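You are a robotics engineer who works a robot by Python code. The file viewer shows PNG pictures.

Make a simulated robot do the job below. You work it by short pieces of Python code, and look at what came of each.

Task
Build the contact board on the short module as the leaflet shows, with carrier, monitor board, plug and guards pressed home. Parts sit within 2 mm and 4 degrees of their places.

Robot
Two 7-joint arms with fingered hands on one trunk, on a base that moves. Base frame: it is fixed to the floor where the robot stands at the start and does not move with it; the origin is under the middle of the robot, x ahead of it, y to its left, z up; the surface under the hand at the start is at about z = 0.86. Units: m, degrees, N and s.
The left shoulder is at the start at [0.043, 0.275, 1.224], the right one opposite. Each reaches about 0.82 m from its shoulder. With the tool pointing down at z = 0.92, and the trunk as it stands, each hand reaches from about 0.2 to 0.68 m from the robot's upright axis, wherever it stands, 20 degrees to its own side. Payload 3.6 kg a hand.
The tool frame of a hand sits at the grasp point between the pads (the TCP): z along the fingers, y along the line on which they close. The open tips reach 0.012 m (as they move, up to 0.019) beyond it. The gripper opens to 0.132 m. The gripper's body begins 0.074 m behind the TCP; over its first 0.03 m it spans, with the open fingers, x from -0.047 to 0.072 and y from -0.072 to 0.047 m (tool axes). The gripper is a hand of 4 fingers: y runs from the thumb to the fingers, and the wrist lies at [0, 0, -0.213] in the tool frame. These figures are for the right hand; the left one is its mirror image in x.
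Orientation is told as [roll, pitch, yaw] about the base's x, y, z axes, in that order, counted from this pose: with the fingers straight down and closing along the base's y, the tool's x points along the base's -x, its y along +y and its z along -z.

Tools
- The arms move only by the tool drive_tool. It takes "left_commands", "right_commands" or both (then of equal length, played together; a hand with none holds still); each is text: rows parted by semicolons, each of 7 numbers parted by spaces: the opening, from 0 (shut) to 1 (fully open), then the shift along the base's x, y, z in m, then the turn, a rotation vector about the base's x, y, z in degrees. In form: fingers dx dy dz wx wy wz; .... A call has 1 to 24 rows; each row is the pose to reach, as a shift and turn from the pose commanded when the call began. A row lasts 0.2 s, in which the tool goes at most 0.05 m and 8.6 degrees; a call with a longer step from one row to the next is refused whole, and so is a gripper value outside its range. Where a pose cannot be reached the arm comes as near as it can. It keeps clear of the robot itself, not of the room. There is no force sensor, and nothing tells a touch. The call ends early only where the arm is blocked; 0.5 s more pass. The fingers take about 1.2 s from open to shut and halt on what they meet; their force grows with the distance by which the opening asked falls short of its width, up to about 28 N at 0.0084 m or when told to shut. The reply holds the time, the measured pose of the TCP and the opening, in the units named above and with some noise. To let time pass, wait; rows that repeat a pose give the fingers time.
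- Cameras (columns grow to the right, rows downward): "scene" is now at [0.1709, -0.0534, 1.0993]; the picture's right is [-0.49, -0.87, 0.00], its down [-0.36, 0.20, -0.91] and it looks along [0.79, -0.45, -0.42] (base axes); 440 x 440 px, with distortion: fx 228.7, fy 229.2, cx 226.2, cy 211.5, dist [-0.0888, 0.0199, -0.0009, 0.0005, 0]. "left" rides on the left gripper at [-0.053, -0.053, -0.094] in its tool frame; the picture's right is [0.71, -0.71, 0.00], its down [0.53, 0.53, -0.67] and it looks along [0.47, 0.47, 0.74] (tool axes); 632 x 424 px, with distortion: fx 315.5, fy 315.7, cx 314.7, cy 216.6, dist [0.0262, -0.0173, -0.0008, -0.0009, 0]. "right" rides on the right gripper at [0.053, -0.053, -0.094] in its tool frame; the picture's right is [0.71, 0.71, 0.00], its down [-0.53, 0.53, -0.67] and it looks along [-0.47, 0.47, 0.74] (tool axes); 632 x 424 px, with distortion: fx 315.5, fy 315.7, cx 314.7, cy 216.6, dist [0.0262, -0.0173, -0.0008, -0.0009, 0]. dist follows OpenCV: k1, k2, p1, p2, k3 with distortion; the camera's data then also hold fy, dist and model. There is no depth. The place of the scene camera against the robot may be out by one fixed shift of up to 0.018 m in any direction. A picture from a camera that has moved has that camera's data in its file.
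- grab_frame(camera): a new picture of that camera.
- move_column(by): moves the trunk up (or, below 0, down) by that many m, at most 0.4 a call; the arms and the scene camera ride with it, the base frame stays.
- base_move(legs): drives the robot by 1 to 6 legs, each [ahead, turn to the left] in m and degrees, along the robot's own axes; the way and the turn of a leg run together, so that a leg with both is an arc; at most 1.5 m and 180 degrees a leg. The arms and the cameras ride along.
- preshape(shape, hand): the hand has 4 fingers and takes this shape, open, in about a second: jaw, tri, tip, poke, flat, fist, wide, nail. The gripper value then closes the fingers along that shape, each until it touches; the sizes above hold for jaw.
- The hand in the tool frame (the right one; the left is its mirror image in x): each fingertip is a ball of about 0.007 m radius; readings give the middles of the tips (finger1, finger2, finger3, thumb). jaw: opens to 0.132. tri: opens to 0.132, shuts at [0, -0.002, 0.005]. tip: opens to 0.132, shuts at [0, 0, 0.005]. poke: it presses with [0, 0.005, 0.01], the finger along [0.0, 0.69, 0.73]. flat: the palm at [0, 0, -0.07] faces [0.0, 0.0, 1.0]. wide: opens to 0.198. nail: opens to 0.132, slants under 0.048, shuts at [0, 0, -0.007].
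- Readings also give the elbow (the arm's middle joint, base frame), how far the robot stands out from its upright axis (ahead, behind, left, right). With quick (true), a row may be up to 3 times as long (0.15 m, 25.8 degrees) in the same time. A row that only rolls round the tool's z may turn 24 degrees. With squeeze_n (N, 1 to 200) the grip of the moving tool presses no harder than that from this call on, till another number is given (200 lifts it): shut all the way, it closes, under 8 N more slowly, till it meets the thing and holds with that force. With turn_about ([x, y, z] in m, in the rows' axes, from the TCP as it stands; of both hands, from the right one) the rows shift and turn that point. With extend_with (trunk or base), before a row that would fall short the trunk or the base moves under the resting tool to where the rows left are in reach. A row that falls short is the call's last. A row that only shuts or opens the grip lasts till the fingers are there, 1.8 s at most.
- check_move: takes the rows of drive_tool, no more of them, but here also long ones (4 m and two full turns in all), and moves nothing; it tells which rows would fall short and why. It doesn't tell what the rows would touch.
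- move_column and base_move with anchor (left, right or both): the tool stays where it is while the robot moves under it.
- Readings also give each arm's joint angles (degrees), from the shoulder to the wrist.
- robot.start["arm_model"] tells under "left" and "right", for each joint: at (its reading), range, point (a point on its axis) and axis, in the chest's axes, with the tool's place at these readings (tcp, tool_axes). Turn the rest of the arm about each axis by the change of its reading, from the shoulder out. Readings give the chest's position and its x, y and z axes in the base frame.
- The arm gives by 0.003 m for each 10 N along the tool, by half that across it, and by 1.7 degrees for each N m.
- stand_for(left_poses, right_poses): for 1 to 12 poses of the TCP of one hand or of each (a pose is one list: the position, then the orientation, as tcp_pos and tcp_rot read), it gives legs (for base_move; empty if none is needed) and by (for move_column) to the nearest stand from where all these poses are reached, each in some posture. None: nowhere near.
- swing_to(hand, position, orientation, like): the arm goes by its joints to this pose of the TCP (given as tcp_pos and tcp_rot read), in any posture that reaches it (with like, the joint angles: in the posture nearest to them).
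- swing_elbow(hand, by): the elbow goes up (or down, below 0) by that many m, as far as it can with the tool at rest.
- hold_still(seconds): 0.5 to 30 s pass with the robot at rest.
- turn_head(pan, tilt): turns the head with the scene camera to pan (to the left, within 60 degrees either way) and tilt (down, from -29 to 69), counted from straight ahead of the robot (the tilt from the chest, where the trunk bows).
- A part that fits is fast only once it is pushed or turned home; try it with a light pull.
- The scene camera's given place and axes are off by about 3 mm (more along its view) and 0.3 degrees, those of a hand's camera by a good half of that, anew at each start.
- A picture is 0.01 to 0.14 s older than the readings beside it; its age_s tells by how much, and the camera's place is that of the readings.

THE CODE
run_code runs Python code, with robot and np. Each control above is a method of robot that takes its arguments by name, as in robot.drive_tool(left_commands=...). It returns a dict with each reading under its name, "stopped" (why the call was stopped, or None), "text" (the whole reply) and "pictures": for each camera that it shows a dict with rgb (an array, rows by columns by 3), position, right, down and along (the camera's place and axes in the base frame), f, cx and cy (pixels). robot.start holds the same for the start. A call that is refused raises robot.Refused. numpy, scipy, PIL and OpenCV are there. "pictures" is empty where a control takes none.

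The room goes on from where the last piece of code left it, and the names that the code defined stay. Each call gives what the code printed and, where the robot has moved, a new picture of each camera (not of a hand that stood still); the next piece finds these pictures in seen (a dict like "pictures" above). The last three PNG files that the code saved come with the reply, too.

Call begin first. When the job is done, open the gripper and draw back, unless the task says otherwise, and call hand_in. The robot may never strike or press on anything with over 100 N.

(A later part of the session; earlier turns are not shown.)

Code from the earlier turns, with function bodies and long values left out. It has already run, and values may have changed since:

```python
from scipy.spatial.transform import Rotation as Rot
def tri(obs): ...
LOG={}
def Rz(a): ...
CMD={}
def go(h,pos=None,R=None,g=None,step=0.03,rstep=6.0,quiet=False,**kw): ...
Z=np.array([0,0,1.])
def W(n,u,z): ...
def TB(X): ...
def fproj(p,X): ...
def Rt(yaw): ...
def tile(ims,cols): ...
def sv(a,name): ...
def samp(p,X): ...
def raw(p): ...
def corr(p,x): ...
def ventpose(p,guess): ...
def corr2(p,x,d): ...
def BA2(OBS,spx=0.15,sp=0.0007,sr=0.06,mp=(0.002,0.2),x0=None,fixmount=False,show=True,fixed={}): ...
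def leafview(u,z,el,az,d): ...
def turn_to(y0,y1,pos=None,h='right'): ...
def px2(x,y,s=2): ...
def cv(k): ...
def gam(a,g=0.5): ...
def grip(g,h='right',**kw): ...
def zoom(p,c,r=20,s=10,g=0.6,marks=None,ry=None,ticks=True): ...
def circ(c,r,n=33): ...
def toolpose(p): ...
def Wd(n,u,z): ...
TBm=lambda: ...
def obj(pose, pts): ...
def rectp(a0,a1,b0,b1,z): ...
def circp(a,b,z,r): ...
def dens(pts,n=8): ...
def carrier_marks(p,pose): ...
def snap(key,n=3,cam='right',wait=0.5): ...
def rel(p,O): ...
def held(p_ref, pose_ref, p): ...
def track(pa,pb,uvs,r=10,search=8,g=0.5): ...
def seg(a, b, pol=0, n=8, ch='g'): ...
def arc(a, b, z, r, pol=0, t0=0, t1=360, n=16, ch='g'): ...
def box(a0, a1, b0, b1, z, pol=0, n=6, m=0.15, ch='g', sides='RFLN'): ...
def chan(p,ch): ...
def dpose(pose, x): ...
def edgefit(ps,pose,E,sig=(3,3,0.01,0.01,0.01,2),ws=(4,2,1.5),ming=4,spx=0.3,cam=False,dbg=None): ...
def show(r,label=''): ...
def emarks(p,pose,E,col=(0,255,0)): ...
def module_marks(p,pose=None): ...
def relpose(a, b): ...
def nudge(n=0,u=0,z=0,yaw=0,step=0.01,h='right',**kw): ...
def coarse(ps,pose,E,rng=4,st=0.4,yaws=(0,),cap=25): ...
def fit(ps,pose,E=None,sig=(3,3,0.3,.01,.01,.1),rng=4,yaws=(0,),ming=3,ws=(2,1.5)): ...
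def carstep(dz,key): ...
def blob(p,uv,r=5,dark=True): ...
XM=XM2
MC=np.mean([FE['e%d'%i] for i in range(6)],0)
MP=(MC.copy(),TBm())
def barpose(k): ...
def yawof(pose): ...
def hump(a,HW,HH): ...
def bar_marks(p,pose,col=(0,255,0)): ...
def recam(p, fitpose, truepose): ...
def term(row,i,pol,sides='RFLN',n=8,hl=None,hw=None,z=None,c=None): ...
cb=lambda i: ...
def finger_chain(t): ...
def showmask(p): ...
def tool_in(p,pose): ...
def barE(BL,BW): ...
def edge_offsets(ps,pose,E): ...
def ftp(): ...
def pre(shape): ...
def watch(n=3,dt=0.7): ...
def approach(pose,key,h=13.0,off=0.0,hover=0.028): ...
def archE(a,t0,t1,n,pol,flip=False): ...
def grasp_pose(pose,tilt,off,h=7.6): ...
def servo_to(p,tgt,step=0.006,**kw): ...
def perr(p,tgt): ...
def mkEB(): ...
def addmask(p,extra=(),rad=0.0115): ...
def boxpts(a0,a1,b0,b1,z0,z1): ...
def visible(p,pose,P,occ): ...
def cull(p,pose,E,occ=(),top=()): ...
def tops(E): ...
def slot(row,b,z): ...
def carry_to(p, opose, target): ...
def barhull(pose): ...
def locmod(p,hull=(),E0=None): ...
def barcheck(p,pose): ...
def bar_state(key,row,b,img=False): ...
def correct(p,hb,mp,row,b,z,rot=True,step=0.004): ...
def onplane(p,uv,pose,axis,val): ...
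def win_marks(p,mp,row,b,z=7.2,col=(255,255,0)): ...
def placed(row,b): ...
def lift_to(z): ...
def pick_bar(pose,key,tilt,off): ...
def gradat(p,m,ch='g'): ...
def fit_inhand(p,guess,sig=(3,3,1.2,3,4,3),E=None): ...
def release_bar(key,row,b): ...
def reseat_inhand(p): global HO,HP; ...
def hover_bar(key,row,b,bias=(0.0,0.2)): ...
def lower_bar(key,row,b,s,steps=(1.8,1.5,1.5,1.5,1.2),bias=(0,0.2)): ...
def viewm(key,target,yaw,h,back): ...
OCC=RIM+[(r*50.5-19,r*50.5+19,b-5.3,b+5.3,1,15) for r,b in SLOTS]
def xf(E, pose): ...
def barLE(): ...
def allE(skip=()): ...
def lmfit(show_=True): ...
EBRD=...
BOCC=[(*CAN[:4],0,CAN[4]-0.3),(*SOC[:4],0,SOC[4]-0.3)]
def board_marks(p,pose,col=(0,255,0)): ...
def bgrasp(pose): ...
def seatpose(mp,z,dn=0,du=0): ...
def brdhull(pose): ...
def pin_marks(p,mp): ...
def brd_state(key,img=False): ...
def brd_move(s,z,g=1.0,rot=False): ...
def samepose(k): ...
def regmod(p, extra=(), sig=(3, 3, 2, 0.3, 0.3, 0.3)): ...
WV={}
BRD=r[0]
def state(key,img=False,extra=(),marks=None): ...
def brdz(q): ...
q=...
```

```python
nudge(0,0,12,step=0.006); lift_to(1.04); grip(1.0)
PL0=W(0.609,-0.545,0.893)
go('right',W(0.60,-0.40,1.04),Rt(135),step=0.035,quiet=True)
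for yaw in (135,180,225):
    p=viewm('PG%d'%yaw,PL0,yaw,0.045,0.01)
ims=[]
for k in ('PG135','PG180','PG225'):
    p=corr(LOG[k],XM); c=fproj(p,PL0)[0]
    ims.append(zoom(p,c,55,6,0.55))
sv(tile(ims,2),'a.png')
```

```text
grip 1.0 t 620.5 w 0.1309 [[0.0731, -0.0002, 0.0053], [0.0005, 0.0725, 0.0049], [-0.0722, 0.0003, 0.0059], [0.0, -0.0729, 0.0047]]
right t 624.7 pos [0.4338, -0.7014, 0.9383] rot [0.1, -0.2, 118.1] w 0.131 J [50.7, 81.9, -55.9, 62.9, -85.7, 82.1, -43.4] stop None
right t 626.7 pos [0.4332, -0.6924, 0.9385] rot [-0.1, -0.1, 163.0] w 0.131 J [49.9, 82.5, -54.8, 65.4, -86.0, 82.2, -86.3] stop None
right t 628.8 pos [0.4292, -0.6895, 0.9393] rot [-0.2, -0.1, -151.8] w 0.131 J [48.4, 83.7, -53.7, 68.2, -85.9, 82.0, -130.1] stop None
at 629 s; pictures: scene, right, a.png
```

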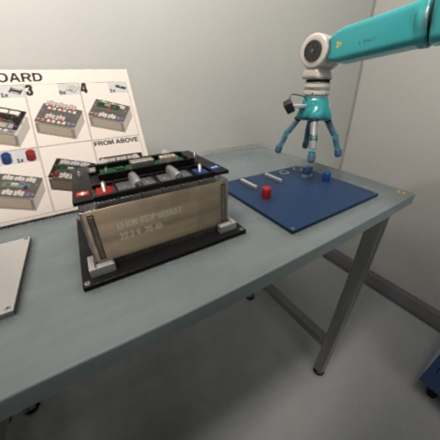

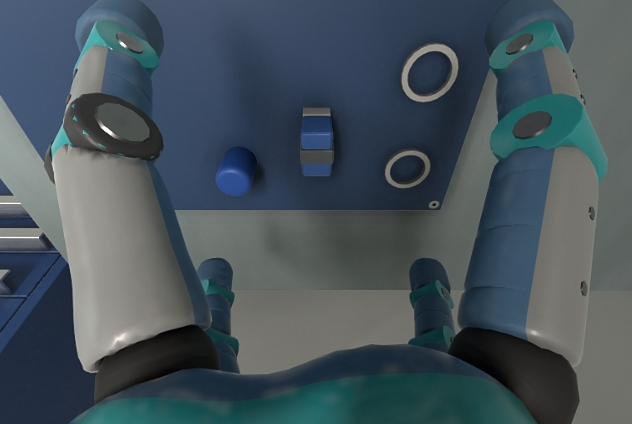

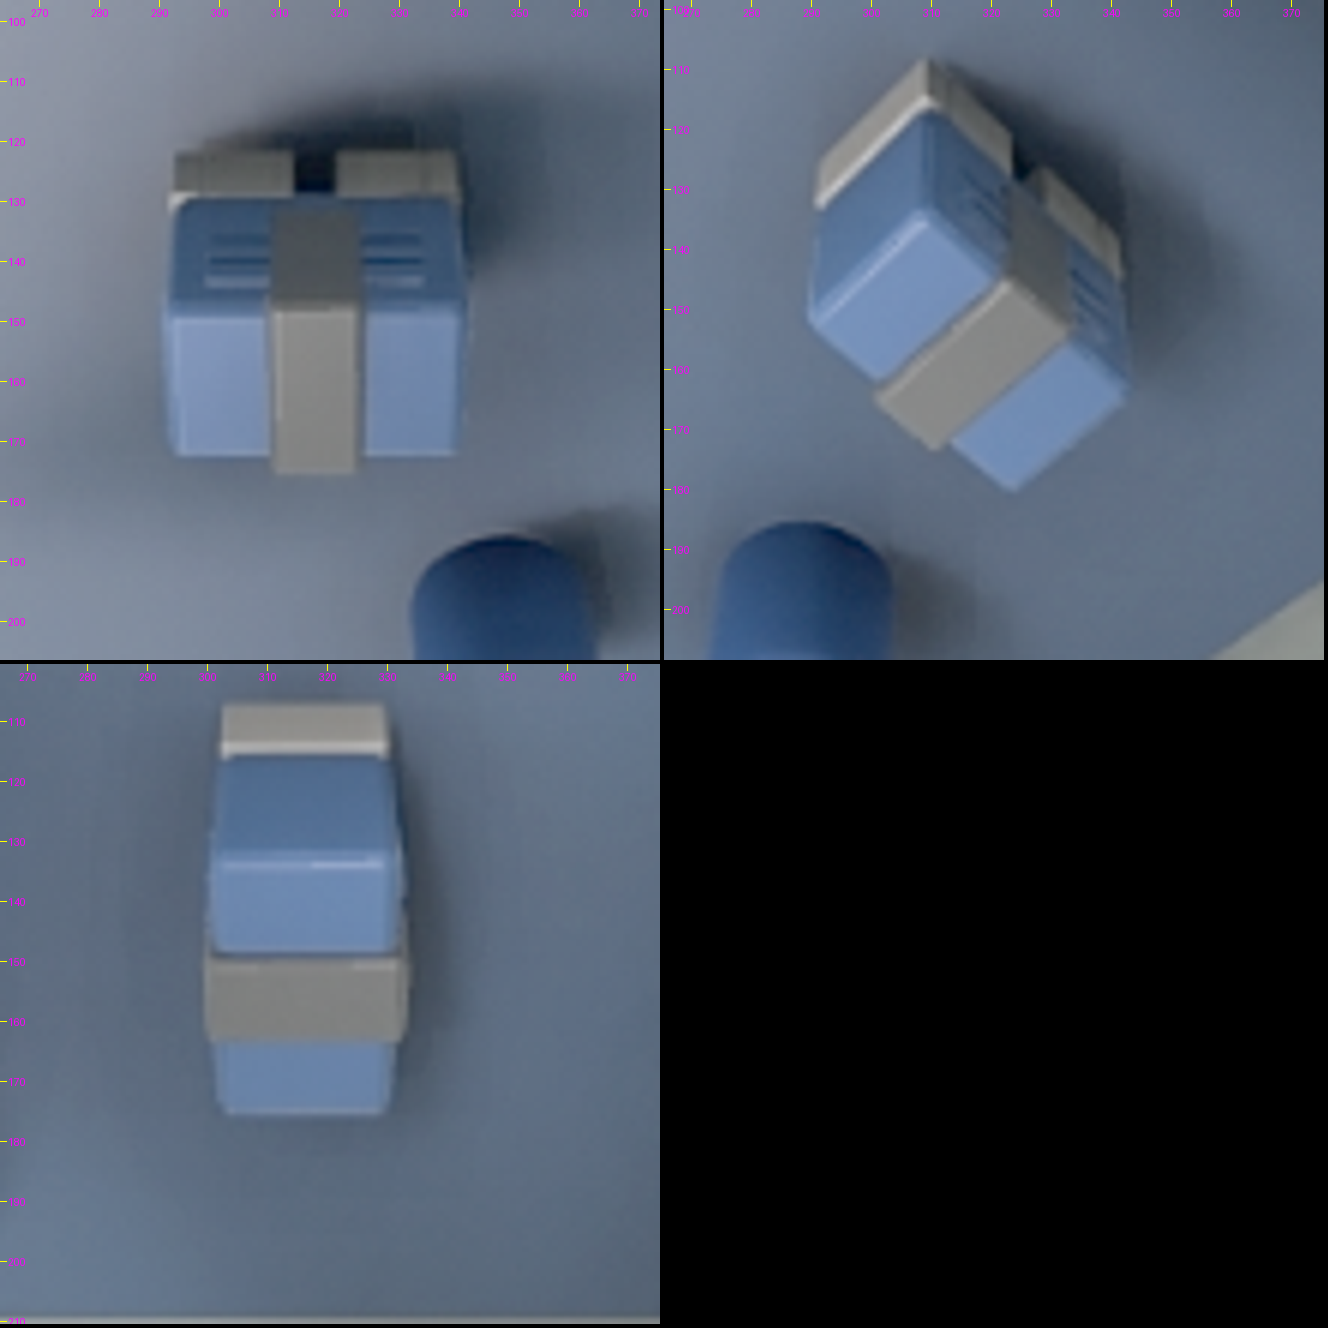

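```python
for yaw in (90,45,0,-45):
    p=viewm('PG%d'%yaw,PL0,yaw,0.045,0.01)
ims=[]
for k in ('PG90','PG45','PG0','PG-45'):
    p=corr(LOG[k],XM); c=fproj(p,PL0)[0]
    ims.append(zoom(p,c,55,6,0.55))
sv(tile(ims,2),'a.png')
ims=[]
for k,p in WV.items():
    c=fproj(p,obj(BRD,[(0,-36,7)]))[0]
    ims.append(zoom(p,c,36,6,0.8))
sv(tile(ims,3),'b.png')
```

```text
right t 633.0 pos [0.4306, -0.7071, 0.9399] rot [0.3, -0.1, 73.1] w 0.131 J [50.0, 82.1, -54.8, 62.2, -85.7, 82.6, 0.7] stop None
right t 635.1 pos [0.4223, -0.707, 0.939] rot [0.1, 0.0, 28.3] w 0.131 J [52.1, 85.2, -60.2, 64.9, -82.1, 80.2, 45.8] stop None
right t 637.1 pos [0.416, -0.7038, 0.9383] rot [0.1, 0.2, -16.7] w 0.131 J [51.7, 86.7, -60.8, 67.4, -81.4, 79.6, 91.9] stop None
right t 639.2 pos [0.4155, -0.6948, 0.9391] rot [-0.3, -0.2, -61.7] w 0.131 J [51.7, 87.7, -61.4, 70.7, -81.5, 78.6, 139.2] stop None
at 639 s; pictures: scene, right, a.png, b.png
```

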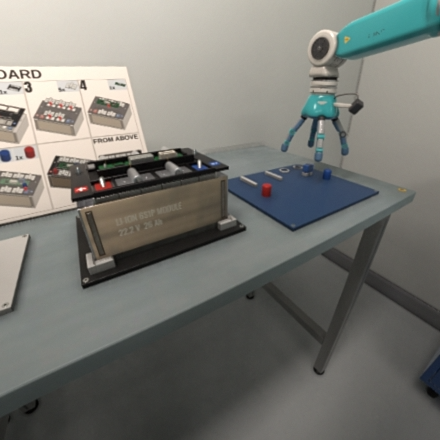

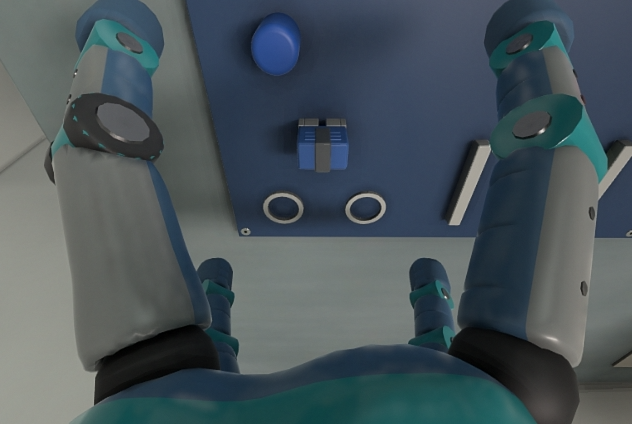

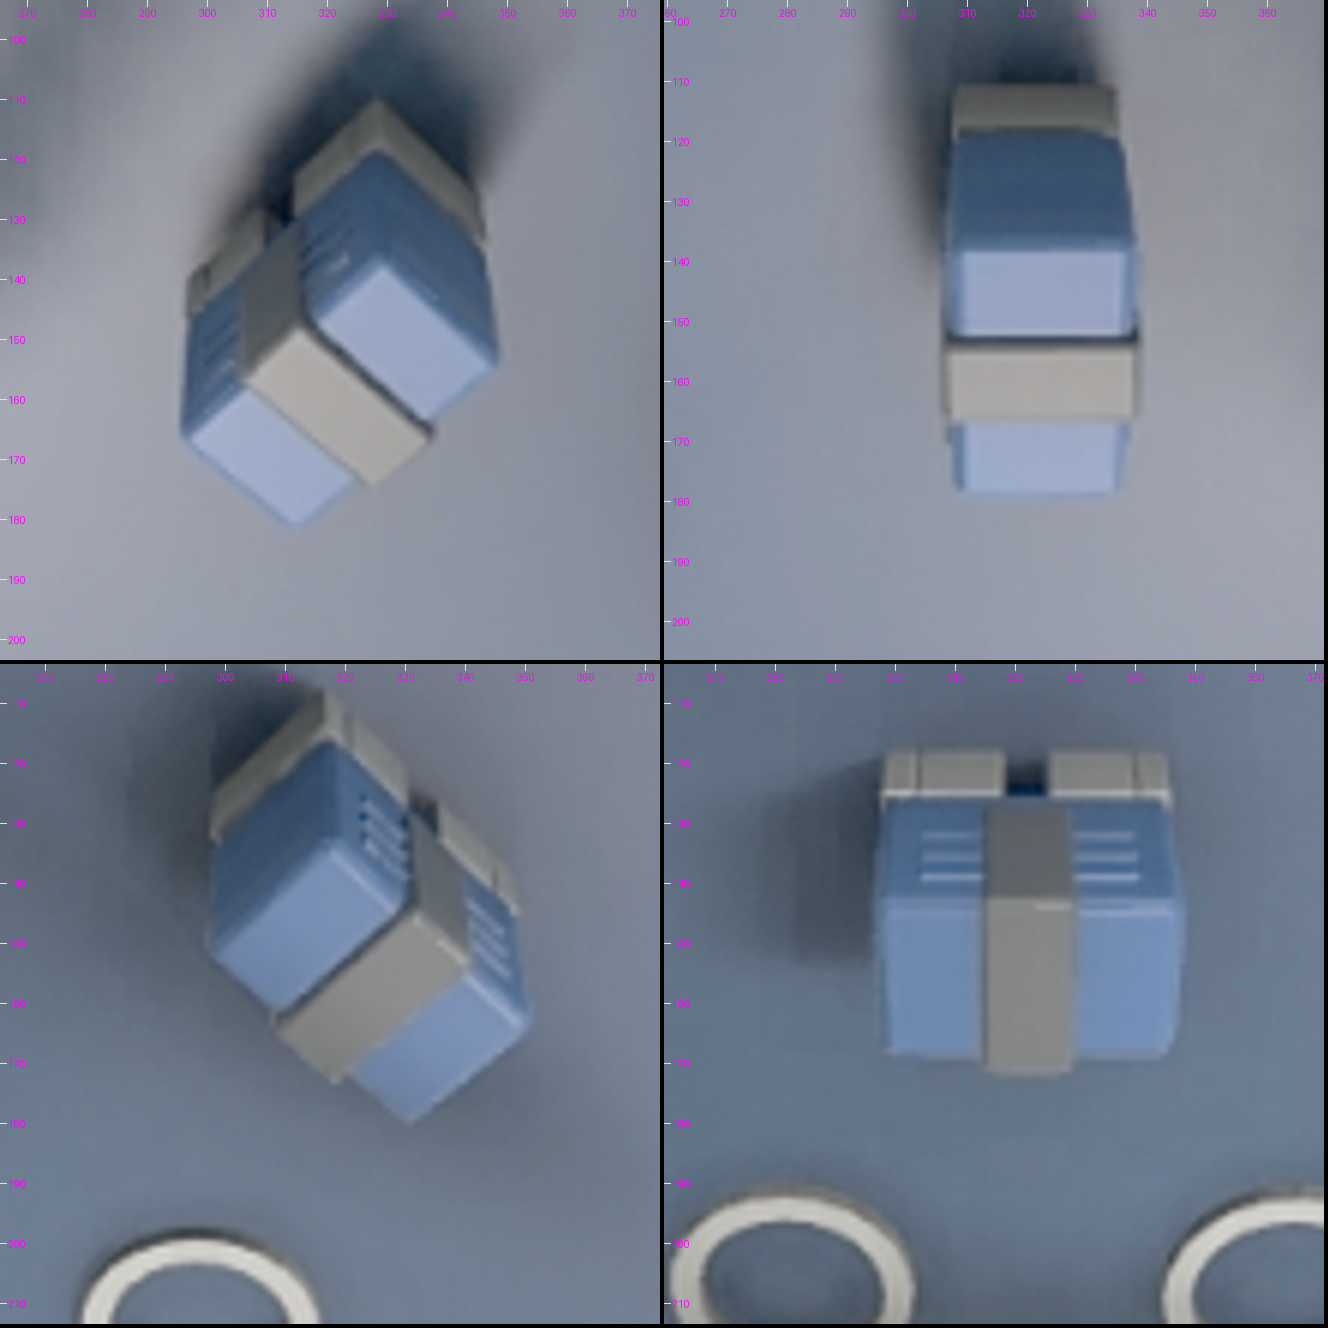

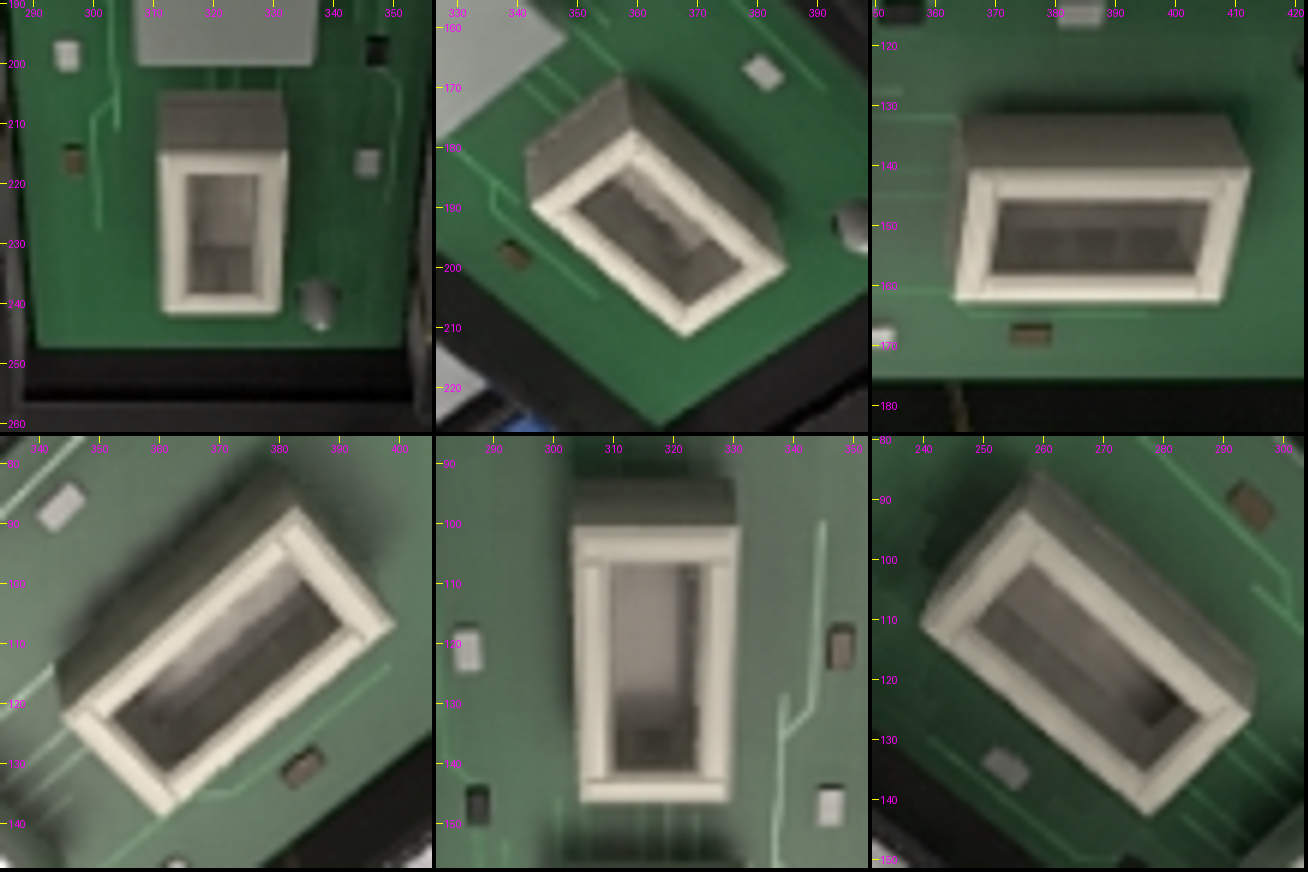

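```python
PG={k:corr(LOG[k],XM) for k in ('PG225','PG180','PG135','PG90','PG45','PG0','PG-45')}
```

```text
at 639 s; pictures: none, as the robot has not moved
```

```python
def Tq(v,t0,o): return (t0[0]+(v[0]-o[0])/6,t0[1]+(v[1]-o[1])/6)
a135=lambda x,y:Tq((x,y),(270,100),(40,21)); a180=lambda x,y:Tq((x,y),(270,100),(691,9)); a225=lambda x,y:Tq((x,y),(270,110),(27,721))
a90=lambda x,y:Tq((x,y),(270,100),(27,39)); a45=lambda x,y:Tq((x,y),(270,100),(727,21)); a0=lambda x,y:Tq((x,y),(270,110),(45,703)); am=lambda x,y:Tq((x,y),(270,110),(715,703))
C={'top +n+u':[('PG135',a135(174,318)),('PG180',a180(922,217)),('PG225',a225(385,866)),('PG90',a90(189,438)),('PG45',a45(959,491)),('PG0',a0(410,1123)),('PG-45',am(1170,1052))],
'top -n-u':[('PG135',a135(456,456)),('PG180',a180(1012,490)),('PG225',a225(223,1112)),('PG90',a90(497,363)),('PG45',a45(1123,251)),('PG0',a0(335,846)),('PG-45',am(887,910))],
'top +n-u':[('PG135',a135(458,318)),('PG180',a180(1124,396)),('PG225',a225(385,1112)),('PG90',a90(383,265)),('PG45',a45(962,251)),('PG0',a0(212,948)),('PG-45',am(889,1054))],
'top -n+u':[('PG135',a135(177,456)),('PG180',a180(813,320)),('PG225',a225(220,866)),('PG90',a90(296,527)),('PG45',a45(1117,491)),('PG0',a0(527,1022)),('PG-45',am(1172,910))],
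'strap +n+u':[('PG135',a135(275,311)),('PG180',a180(1006,281)),('PG225',a225(401,962)),('PG90',a90(243,381)),('PG45',a45(950,421)),('PG0',a0(336,1083)),('PG-45',am(1072,1074))],
'strap -n-u':[('PG135',a135(356,474)),('PG180',a180(934,450)),('PG225',a225(210,1041)),('PG90',a90(433,434)),('PG45',a45(1136,348)),('PG0',a0(415,913)),('PG-45',am(988,898))],
'bot +n+u':[('PG135',a135(176,200)),('PG180',a180(931,110)),('PG225',a225(388,756))],
'hold +n+u':[('PG135',a135(175,152)),('PG180',a180(930,58)),('PG225',a225(386,704))],
}
for k,o in C.items():
    X,e=tri([(PG[a],np.array(b)) for a,b in o]); print(k,(TB(X)*1e3).round(1),np.round(e,1))
```

```text
top +n+u [ 612.5 -531.4  896.2] [1.1 2.4 0.8 1.7 0.6 2.  2.4]
top -n-u [ 599.3 -554.7  896.2] [1.2 2.6 0.8 1.7 1.2 2.8 1.8]
top +n-u [ 612.6 -554.6  896.2] [0.8 2.4 2.  2.8 2.1 3.9 1.1]
top -n+u [ 599.3 -531.5  895.9] [0.9 3.1 1.6 2.2 1.5 2.9 1.2]
strap +n+u [ 613.7 -539.5  897.5] [1.2 2.4 1.6 2.1 1.7 2.3 1.8]
strap -n-u [ 598.1 -546.6  897.1] [0.7 2.4 1.3 1.3 1.4 2.1 2. ]
bot +n+u [ 613.7 -531.3  878.2] [0.8 1.8 1.6]
hold +n+u [ 613.8 -530.7  868.9] [0.9 1.9 1.6]
at 639 s; pictures: none, as the robot has not moved
```

```python
def plugE(ha=7.0,hb=12.0,sa=7.7,sb=3.5,sz=1.2,H=18):
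    E=[]
    # strap top
    E+=box(-sa,sa,-sb,sb,sz,0,5,0.15,'b','RL')+box(-sa,sa,-sb,sb,sz,0,3,0.25,'b','FN')
    # body top outline
    for s in(1,-1):
        E+=[seg((-ha+1.5,s*(hb-0.25),-0.25),(ha-1.5,s*(hb-0.25),-0.25),0,5)]
        for t in(1,-1): E+=[seg((s*(ha-0.25),t*5.5,-0.25),(s*(ha-0.25),t*(hb-1.5),-0.25),0,3)]
    return E
def plug_marks(p,pose,col=(0,255,0),ha=7.0,hb=12.0,H=18):
    L=[rectp(-ha,ha,-hb,hb,0),rectp(-ha,ha,-hb,hb,-H),rectp(-7.7,7.7,-3.5,3.5,1.2)]+[[(a,b,0),(a,b,-H)] for a in(-ha,ha) for b in(-hb,hb)]
    return [(fproj(p,obj(pose,l)),col) for l in L]
PLG=(W(0.6059,-0.54305,0.8961),TBm())
ims=[]
for k,p in PG.items():
    r=fit(p,PLG,plugE(),sig=(2,2,.05,.05,.05,1.5),rng=2.4,ming=2); print(k,r[1]['x'].round(2),r[1]['n'],round(r[1]['med'],2))
    ims.append(zoom(p,fproj(p,obj(PLG,[(0,0,-10)]))[0],42,4,0.55,plug_marks(p,r[0])))
sv(tile(ims,4),'a.png')
```

```text
PG225 [ 1.58  0.03  0.01 -0.01  0.   -0.96] 30 0.26
PG180 [ 0.77 -0.99  0.   -0.01 -0.    0.15] 31 0.16
PG135 [-0.4  -0.1   0.    0.    0.    0.57] 35 0.21
PG90 [-0.51  1.1  -0.01 -0.01 -0.01  0.07] 36 0.48
PG45 [-0.45  0.41 -0.01 -0.01 -0.    0.66] 38 0.56
PG0 [-0.34 -1.07  0.01  0.01 -0.01  0.32] 34 0.32
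PG-45 [ 0.49  1.03  0.02  0.   -0.01 -1.07] 32 0.34
at 639 s; pictures: a.png
```

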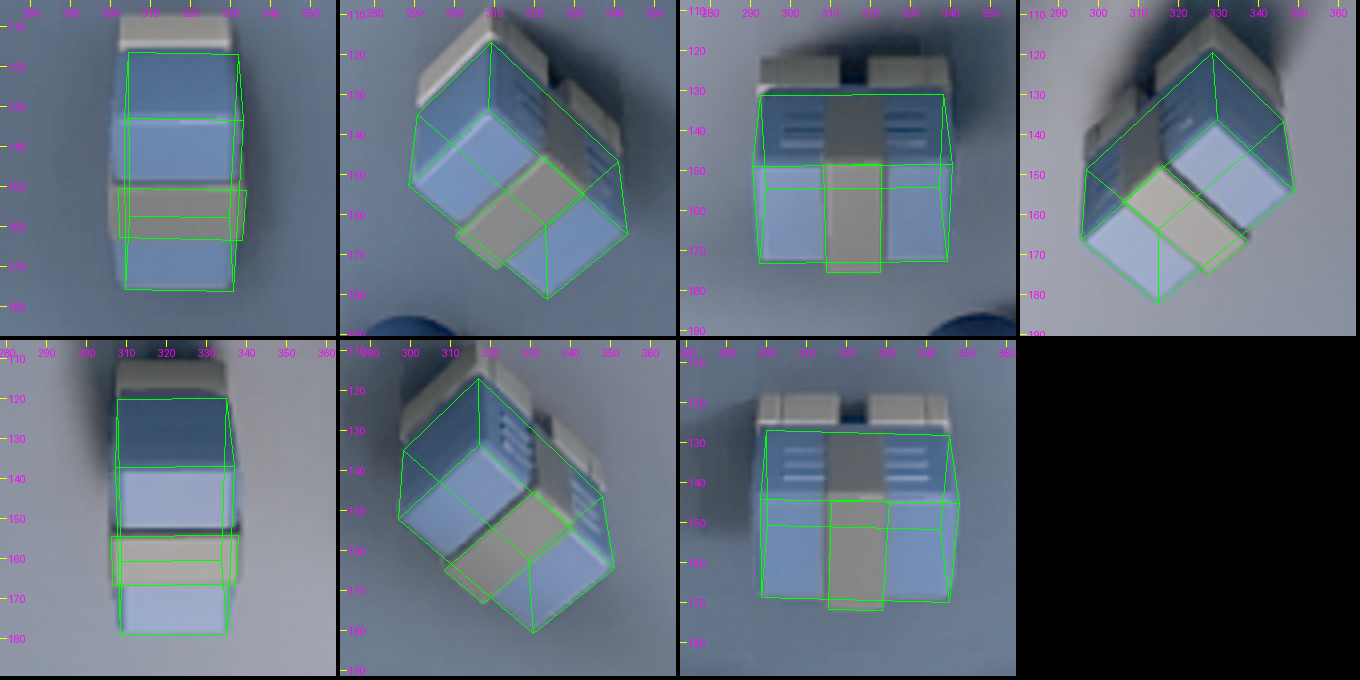

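```python
go('right',PLG[0]+Z*0.045,Rt(70),step=0.02,rstep=12 if False else 8,quiet=True)
go('right',PLG[0]+Z*0.045,Rt(180),step=0.02,rstep=8,quiet=True)
grip(0.30); watch(2)
go('right',PLG[0]+Z*0.018,Rt(180),step=0.01,quiet=True)
def plug_look(key,guess,img='a.png',sig=(2,2,.05,.05,.05,1.0)):
    p=addmask(snap(key,3)); E=cull(p,guess,plugE()); r=fit(p,guess,E,sig=sig,rng=2.0,ming=2)
    t,R=toolpose(p); print(key,'fit',r[1]['x'].round(2),r[1]['n'],round(r[1]['med'],2),'tool-plug',(TB(t-r[0][0])*1e3).round(2),np.degrees(Rot.from_matrix(R@Rt(180).T).as_rotvec()).round(2))
    sv(zoom(p,(316,160),70,7,0.55,plug_marks(p,r[0])),img); return p,r[0]
p,pl=plug_look('Q0',PLG)
```

```text
grip 0.3 t 648.2 w 0.0389 [[0.0244, 0.0002, 0.0048], [0.0002, 0.0249, 0.0049], [-0.0262, 0.0001, 0.0052], [0.0001, -0.0267, 0.0044]]
648.9 0.0396 [[25.9, -0.2, 5.3], [-0.1, 26.1, 5.0], [-26.2, 0.1, 5.2], [0.1, -26.7, 4.4]]
649.6 0.0396 [[25.9, -0.2, 5.3], [-0.1, 26.1, 5.0], [-26.2, 0.1, 5.2], [0.1, -26.7, 4.4]]
Q0 fit [ 0.18 -1.68  0.01 -0.01  0.01  0.5 ] 31 0.16 tool-plug [-1.77  0.68 17.59] [-0.01  0.26 -0.12]
at 651 s; pictures: scene, right, a.png
```

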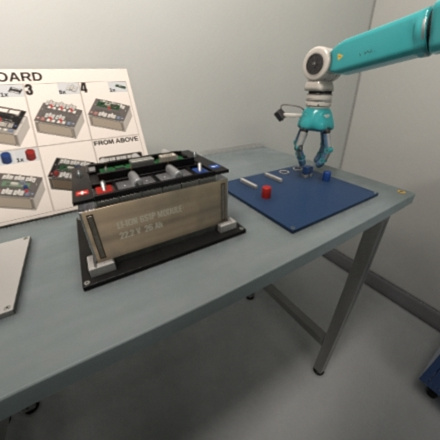

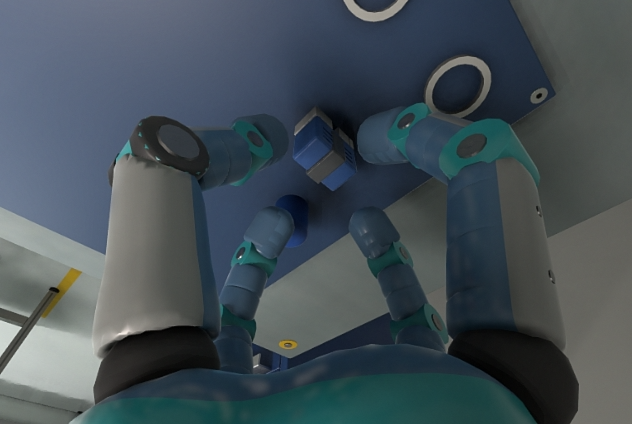

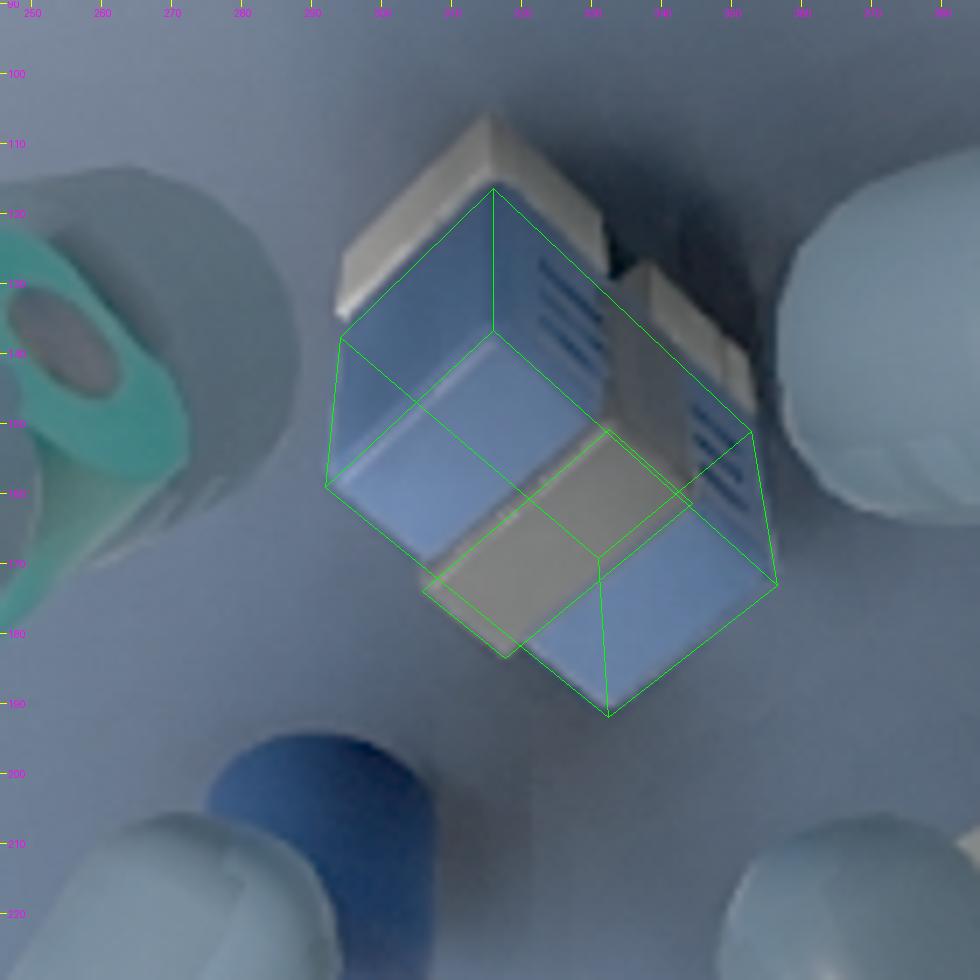

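```python
servo_to(p,(pl[0]+Z*0.006,Rt(180)),step=0.006)
p,pl=plug_look('Q1',pl)
servo_to(p,(pl[0]-Z*0.0025,Rt(180)),step=0.005)
p,pl=plug_look('Q2',pl)
```

```text
Q1 fit [ 0.04 -0.38  0.04 -0.02  0.01 -0.45] 31 0.33 tool-plug [1.05 0.68 7.13] [ 0.08 -0.24 -0.09]
Q2 fit [-1.39  1.82  0.01 -0.    0.01  0.  ] 25 0.17 tool-plug [-0.11  0.12 -2.6 ] [-0.39  0.1   0.51]
at 654 s; pictures: scene, right, a.png
```

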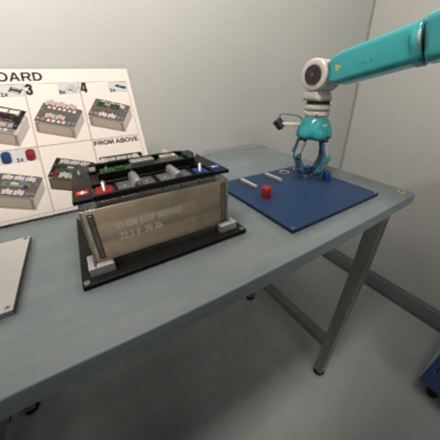

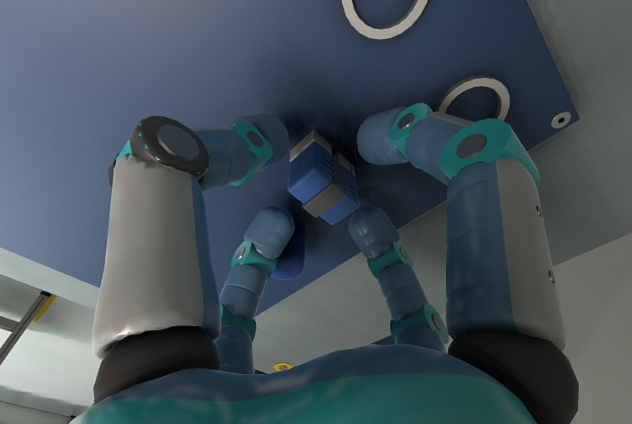

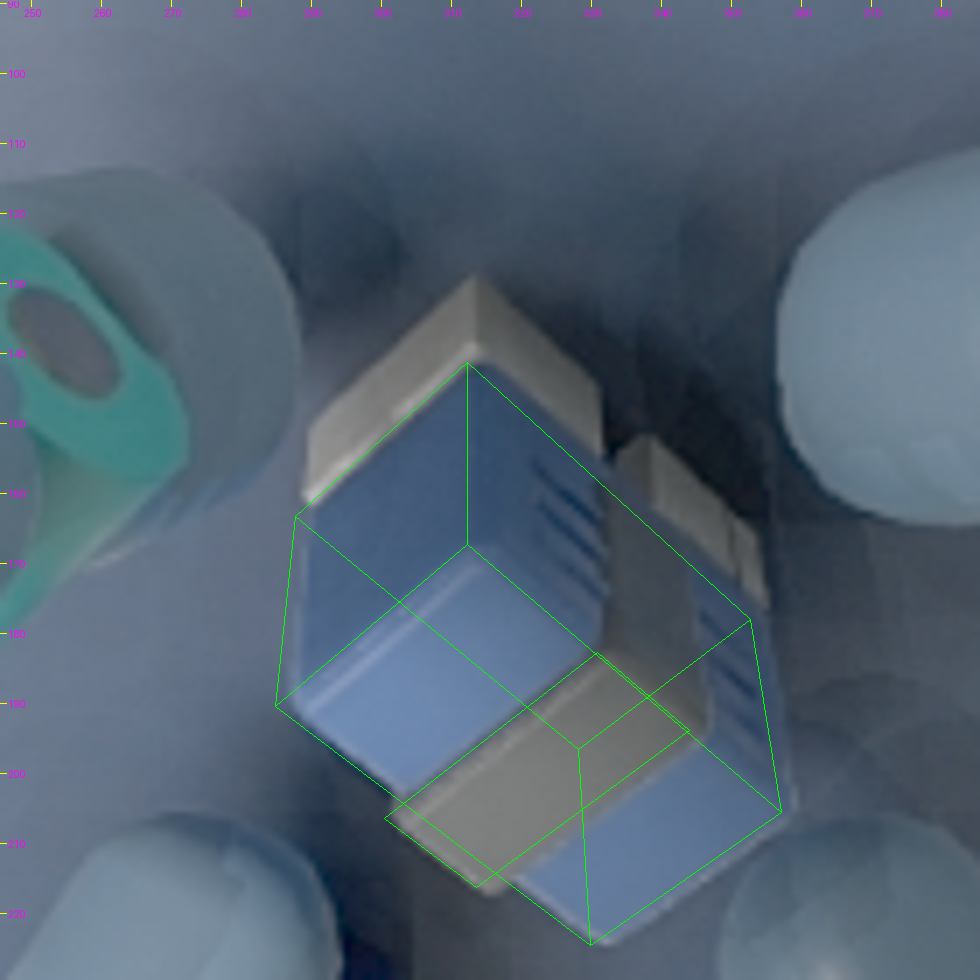

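```python
nudge(0.1,-0.7,0)
p0=snap('Q3',3)
grip(0.0,squeeze_n=6); watch(2)
p=snap('Q4',3)
sv(tile([zoom(p0,(316,175),65,5,0.55),zoom(p,(316,175),65,5,0.55)],2),'a.png')
```

```text
grip 0.0 t 656.0 w 0.0176 [[0.0139, -0.0007, 0.0058], [0.0004, 0.0179, 0.0043], [-0.0118, 0.0003, 0.0075], [-0.0004, -0.0187, 0.0062]]
656.7 0.0184 [[12.9, -0.4, 5.5], [0.0, 16.1, 5.1], [-11.2, -0.2, 5.0], [0.1, -18.2, 4.3]]
657.4 0.0184 [[12.9, -0.4, 5.5], [0.0, 16.1, 5.1], [-11.2, -0.2, 5.0], [0.1, -18.2, 4.3]]
at 658 s; pictures: scene, right, a.png
```

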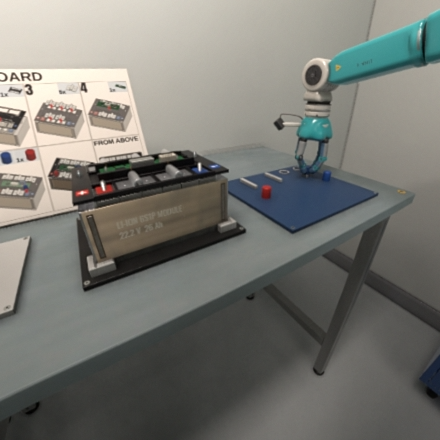

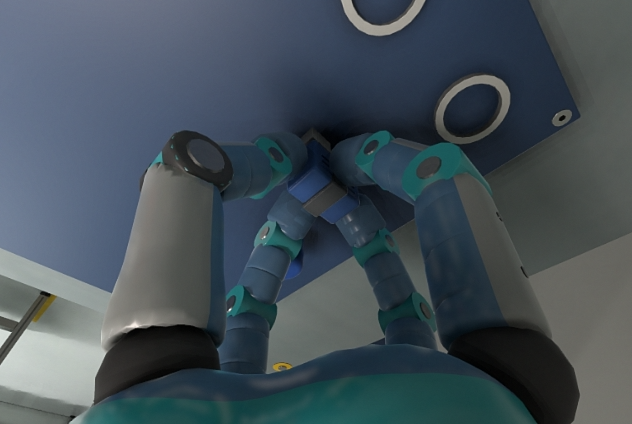

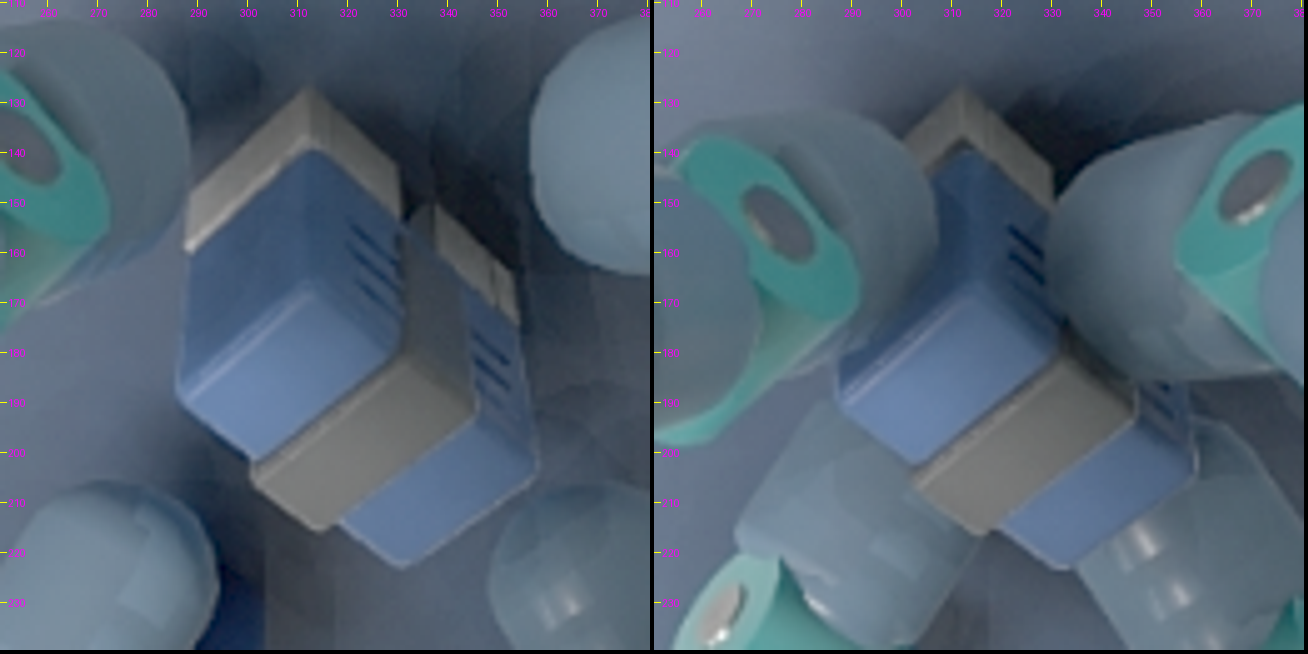

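```python
grip(0.0,squeeze_n=16); watch(1)
p5=snap('Q5',3)
nudge(0,0,4,step=0.002); p6=snap('Q6',2); ftp()
nudge(0,0,14,step=0.004); p7=snap('Q7',4); ftp()
sv(tile([zoom(q,(316,170),55,4,0.55,ry=70) for q in (p5,p6,p7)],3),'a.png')
pts=[(312,168),(318,198),(333,212)]
print(track(p0,p5,pts,r=6,search=4).round(2)); print(track(p5,p7,pts,r=6,search=4).round(2))
```

```text
grip 0.0 t 658.5 w 0.0182 [[0.0129, -0.0004, 0.0055], [-0.0006, 0.0155, 0.0038], [-0.0102, -0.0002, 0.0053], [0.0006, -0.0171, 0.0058]]
659.2 0.0188 [[12.9, -0.4, 5.5], [-0.6, 15.5, 3.8], [-10.2, -0.2, 5.3], [0.6, -17.1, 5.8]]
661.0 0.0187 [[11.6, -0.2, 5.5], [-0.6, 15.5, 3.8], [-10.2, -0.2, 5.3], [0.6, -17.1, 5.8]]
662.7 0.0187 [[11.8, 0.1, 4.3], [-0.6, 15.5, 3.8], [-10.2, -0.2, 5.3], [0.6, -17.1, 5.8]]
[[3.23 0.18 0.93]
 [2.25 0.25 0.97]
 [1.5  0.96 0.88]]
[[-0.7   0.23  0.97]
 [-0.94  0.3   0.97]
 [-0.39  0.06  0.98]]
at 663 s; pictures: scene, right, a.png
```

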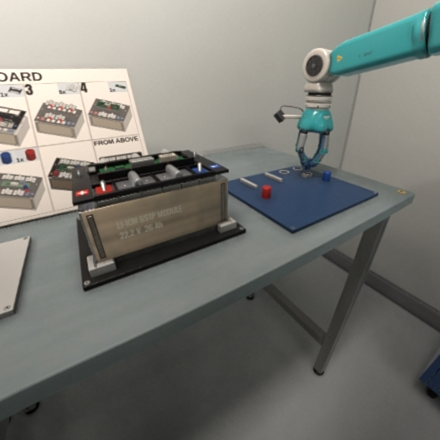

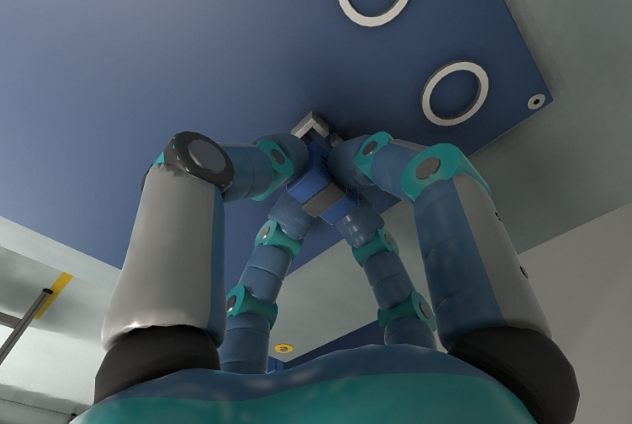

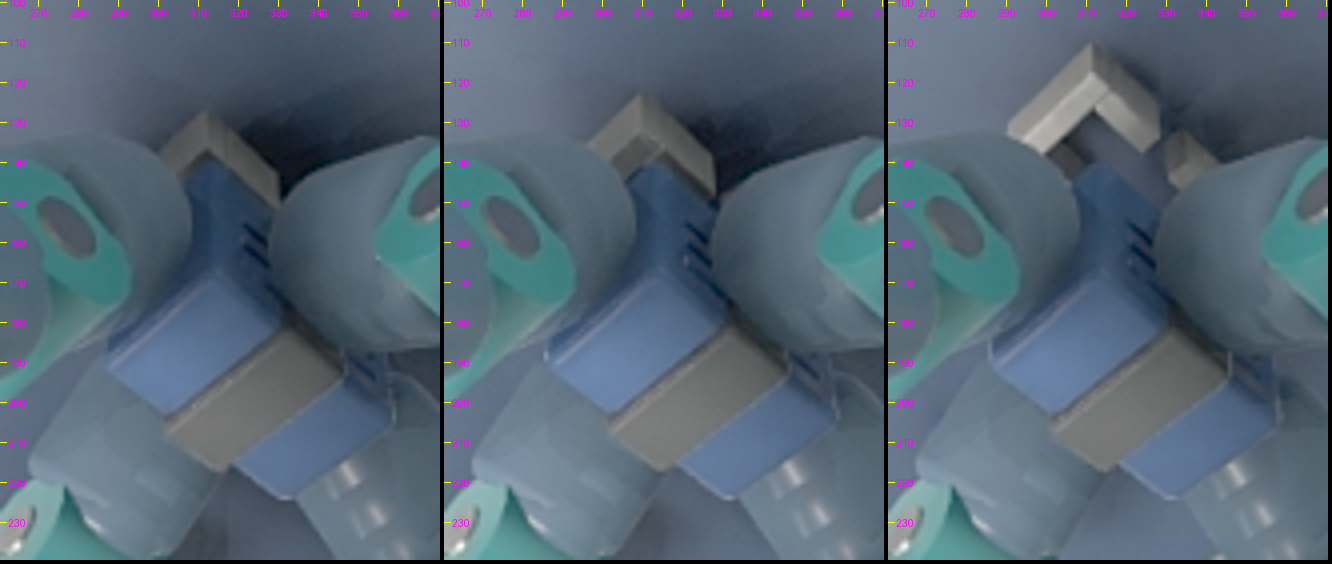

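```python
t,R=toolpose(p0); g0=(t+Wd(0.1,-0.1,2.6),TBm())
g7=held(p0,g0,p7)
sv(tile([zoom(p0,(320,180),42,8,0.45,ry=48),zoom(p7,(320,180),42,8,0.45,ry=48)],2),'a.png')
sv(tile([zoom(p0,(320,180),42,8,0.45,plug_marks(p0,g0),ry=48),zoom(p7,(320,180),42,8,0.45,plug_marks(p7,g7),ry=48)],2),'b.png')
```

```text
at 663 s; pictures: a.png, b.png
```

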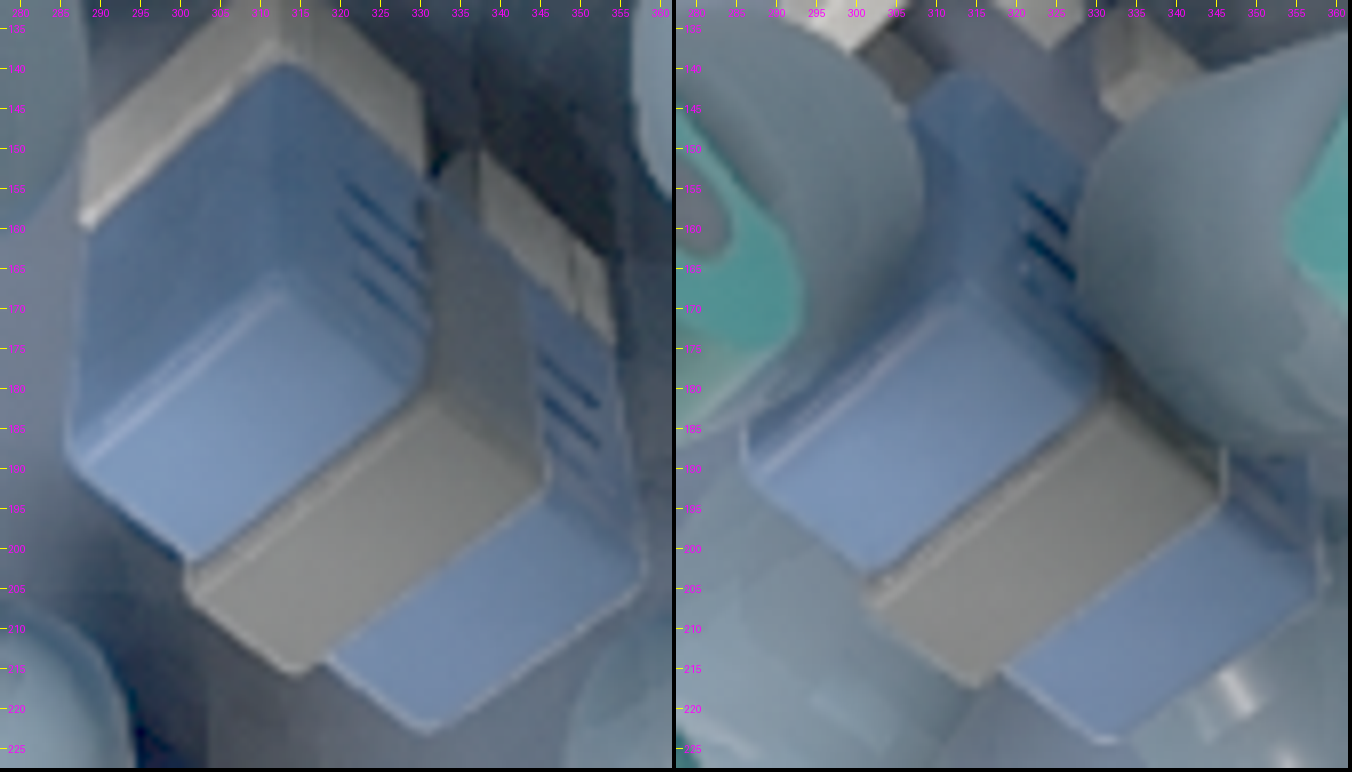

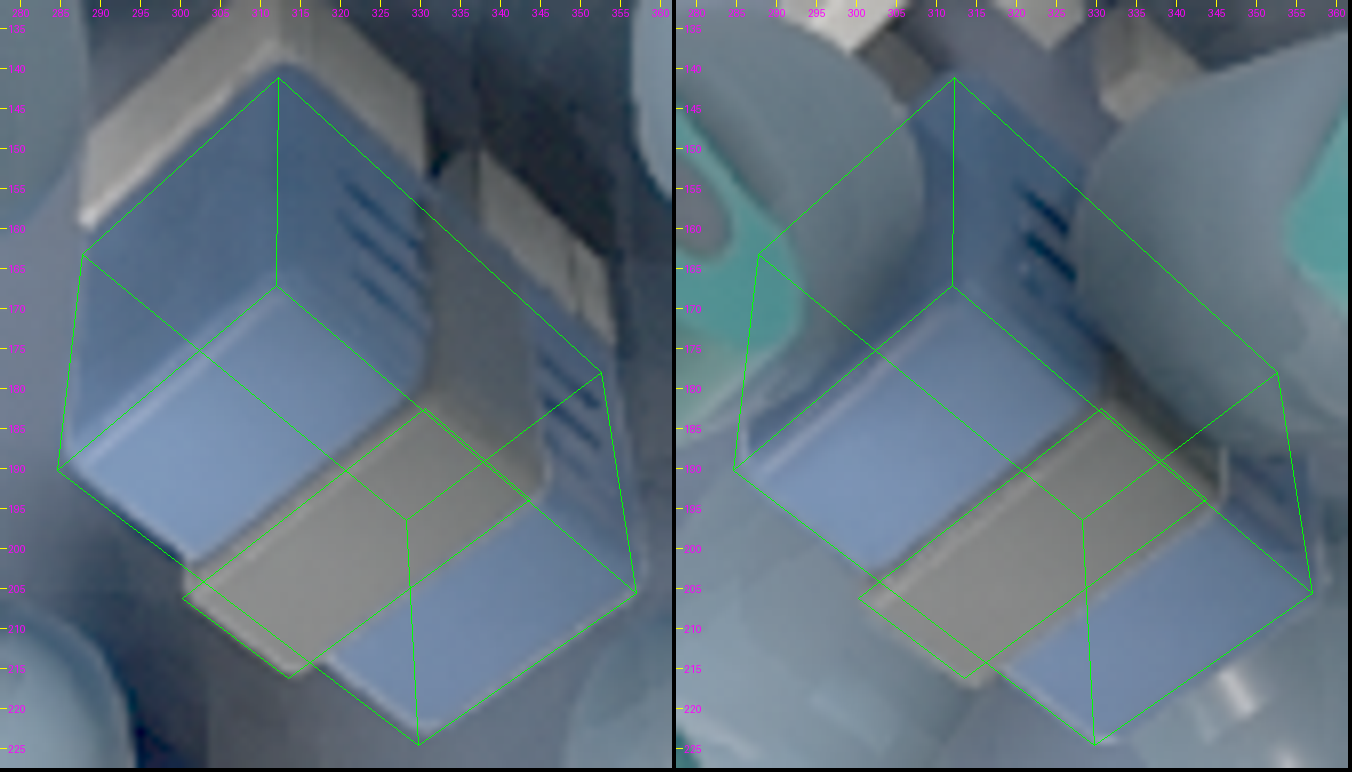

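```python
HP=p7; HO=(g7[0]+Wd(0.55,-0.6,0),g7[1])
SOCK=(obj(BRD,[(0,-36.05,10.5)])[0],BRD[1]); print((TB(SOCK[0]-MC)*1e3).round(2))
def plugT(gap): return (SOCK[0]+Z*(19+gap)*1e-3,Rz(np.degrees(Rot.from_matrix(SOCK[1]@TBm().T).as_rotvec())[2])@TBm())
lift_to(1.05)
tg=carry_to(HP,HO,plugT(9+12)); print(TB(tg[0]-MC)*1e3)
go('right',tg[0]*[1,1,0]+Z*1.05,tg[1],step=0.03,quiet=True)
go('right',tg[0],tg[1],step=0.012,quiet=True)
def plughull(h): return [obj(h,boxpts(-8,8,-12.5,12.5,-20,1.5))]
def plug_state(key,img=True):
    p=snap(key,3); h=held(HP,HO,p); q,i=regmod(p,plughull(h),sig=(3,3,1.5,.1,.1,.2)); h=held(HP,HO,q)
    rb=fit(q,BRD,cull(q,BRD,EBRD,BOCC),sig=(.5,.5,.01,.01,.01,.1),rng=1.2)
    e=relpose(h,plugT(0)); tr=track(HP,p,[(312,168),(318,198),(333,212)],r=6,search=6)
    print(key,'plug-seat',e,'brd',rb[1]['x'][:2].round(2),rb[1]['n'],'reg',i['x'][:3].round(1),i['n'],round(i['med'],2),'cmdz',round((CMD['right'][0]-MC)[2]*1e3,1),'slip',tr[:,:2].round(1).tolist())
    if img:
        tong=[(fproj(q,obj(h,rectp(-3.4,3.4,-8.9,8.9,-27.5))),(255,255,0))]
        sv(tile([zoom(q,(316,150),160,4,0.6,board_marks(q,BRD)+plug_marks(q,h,(255,0,0))+tong,ry=95),zoom(q,(316,150),80,8,0.6,ry=40)],1),'a.png')
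    return q,h,e
s=plug_state('Q8')
```

```text
[ -0.64 -36.58  20.81]
[ -1.2846 -35.883   58.2073]
Q8 plug-seat [-4.04 -0.26 20.48  0.2   0.2  -0.15] brd [ 0.11 -0.17] 77 reg [-0.1  0.8  0.1] 97 0.3 cmdz 58.2 slip [[-0.0, -0.1], [6.0, -5.0], [2.4, -2.1]]
at 669 s; pictures: scene, right, a.png
```

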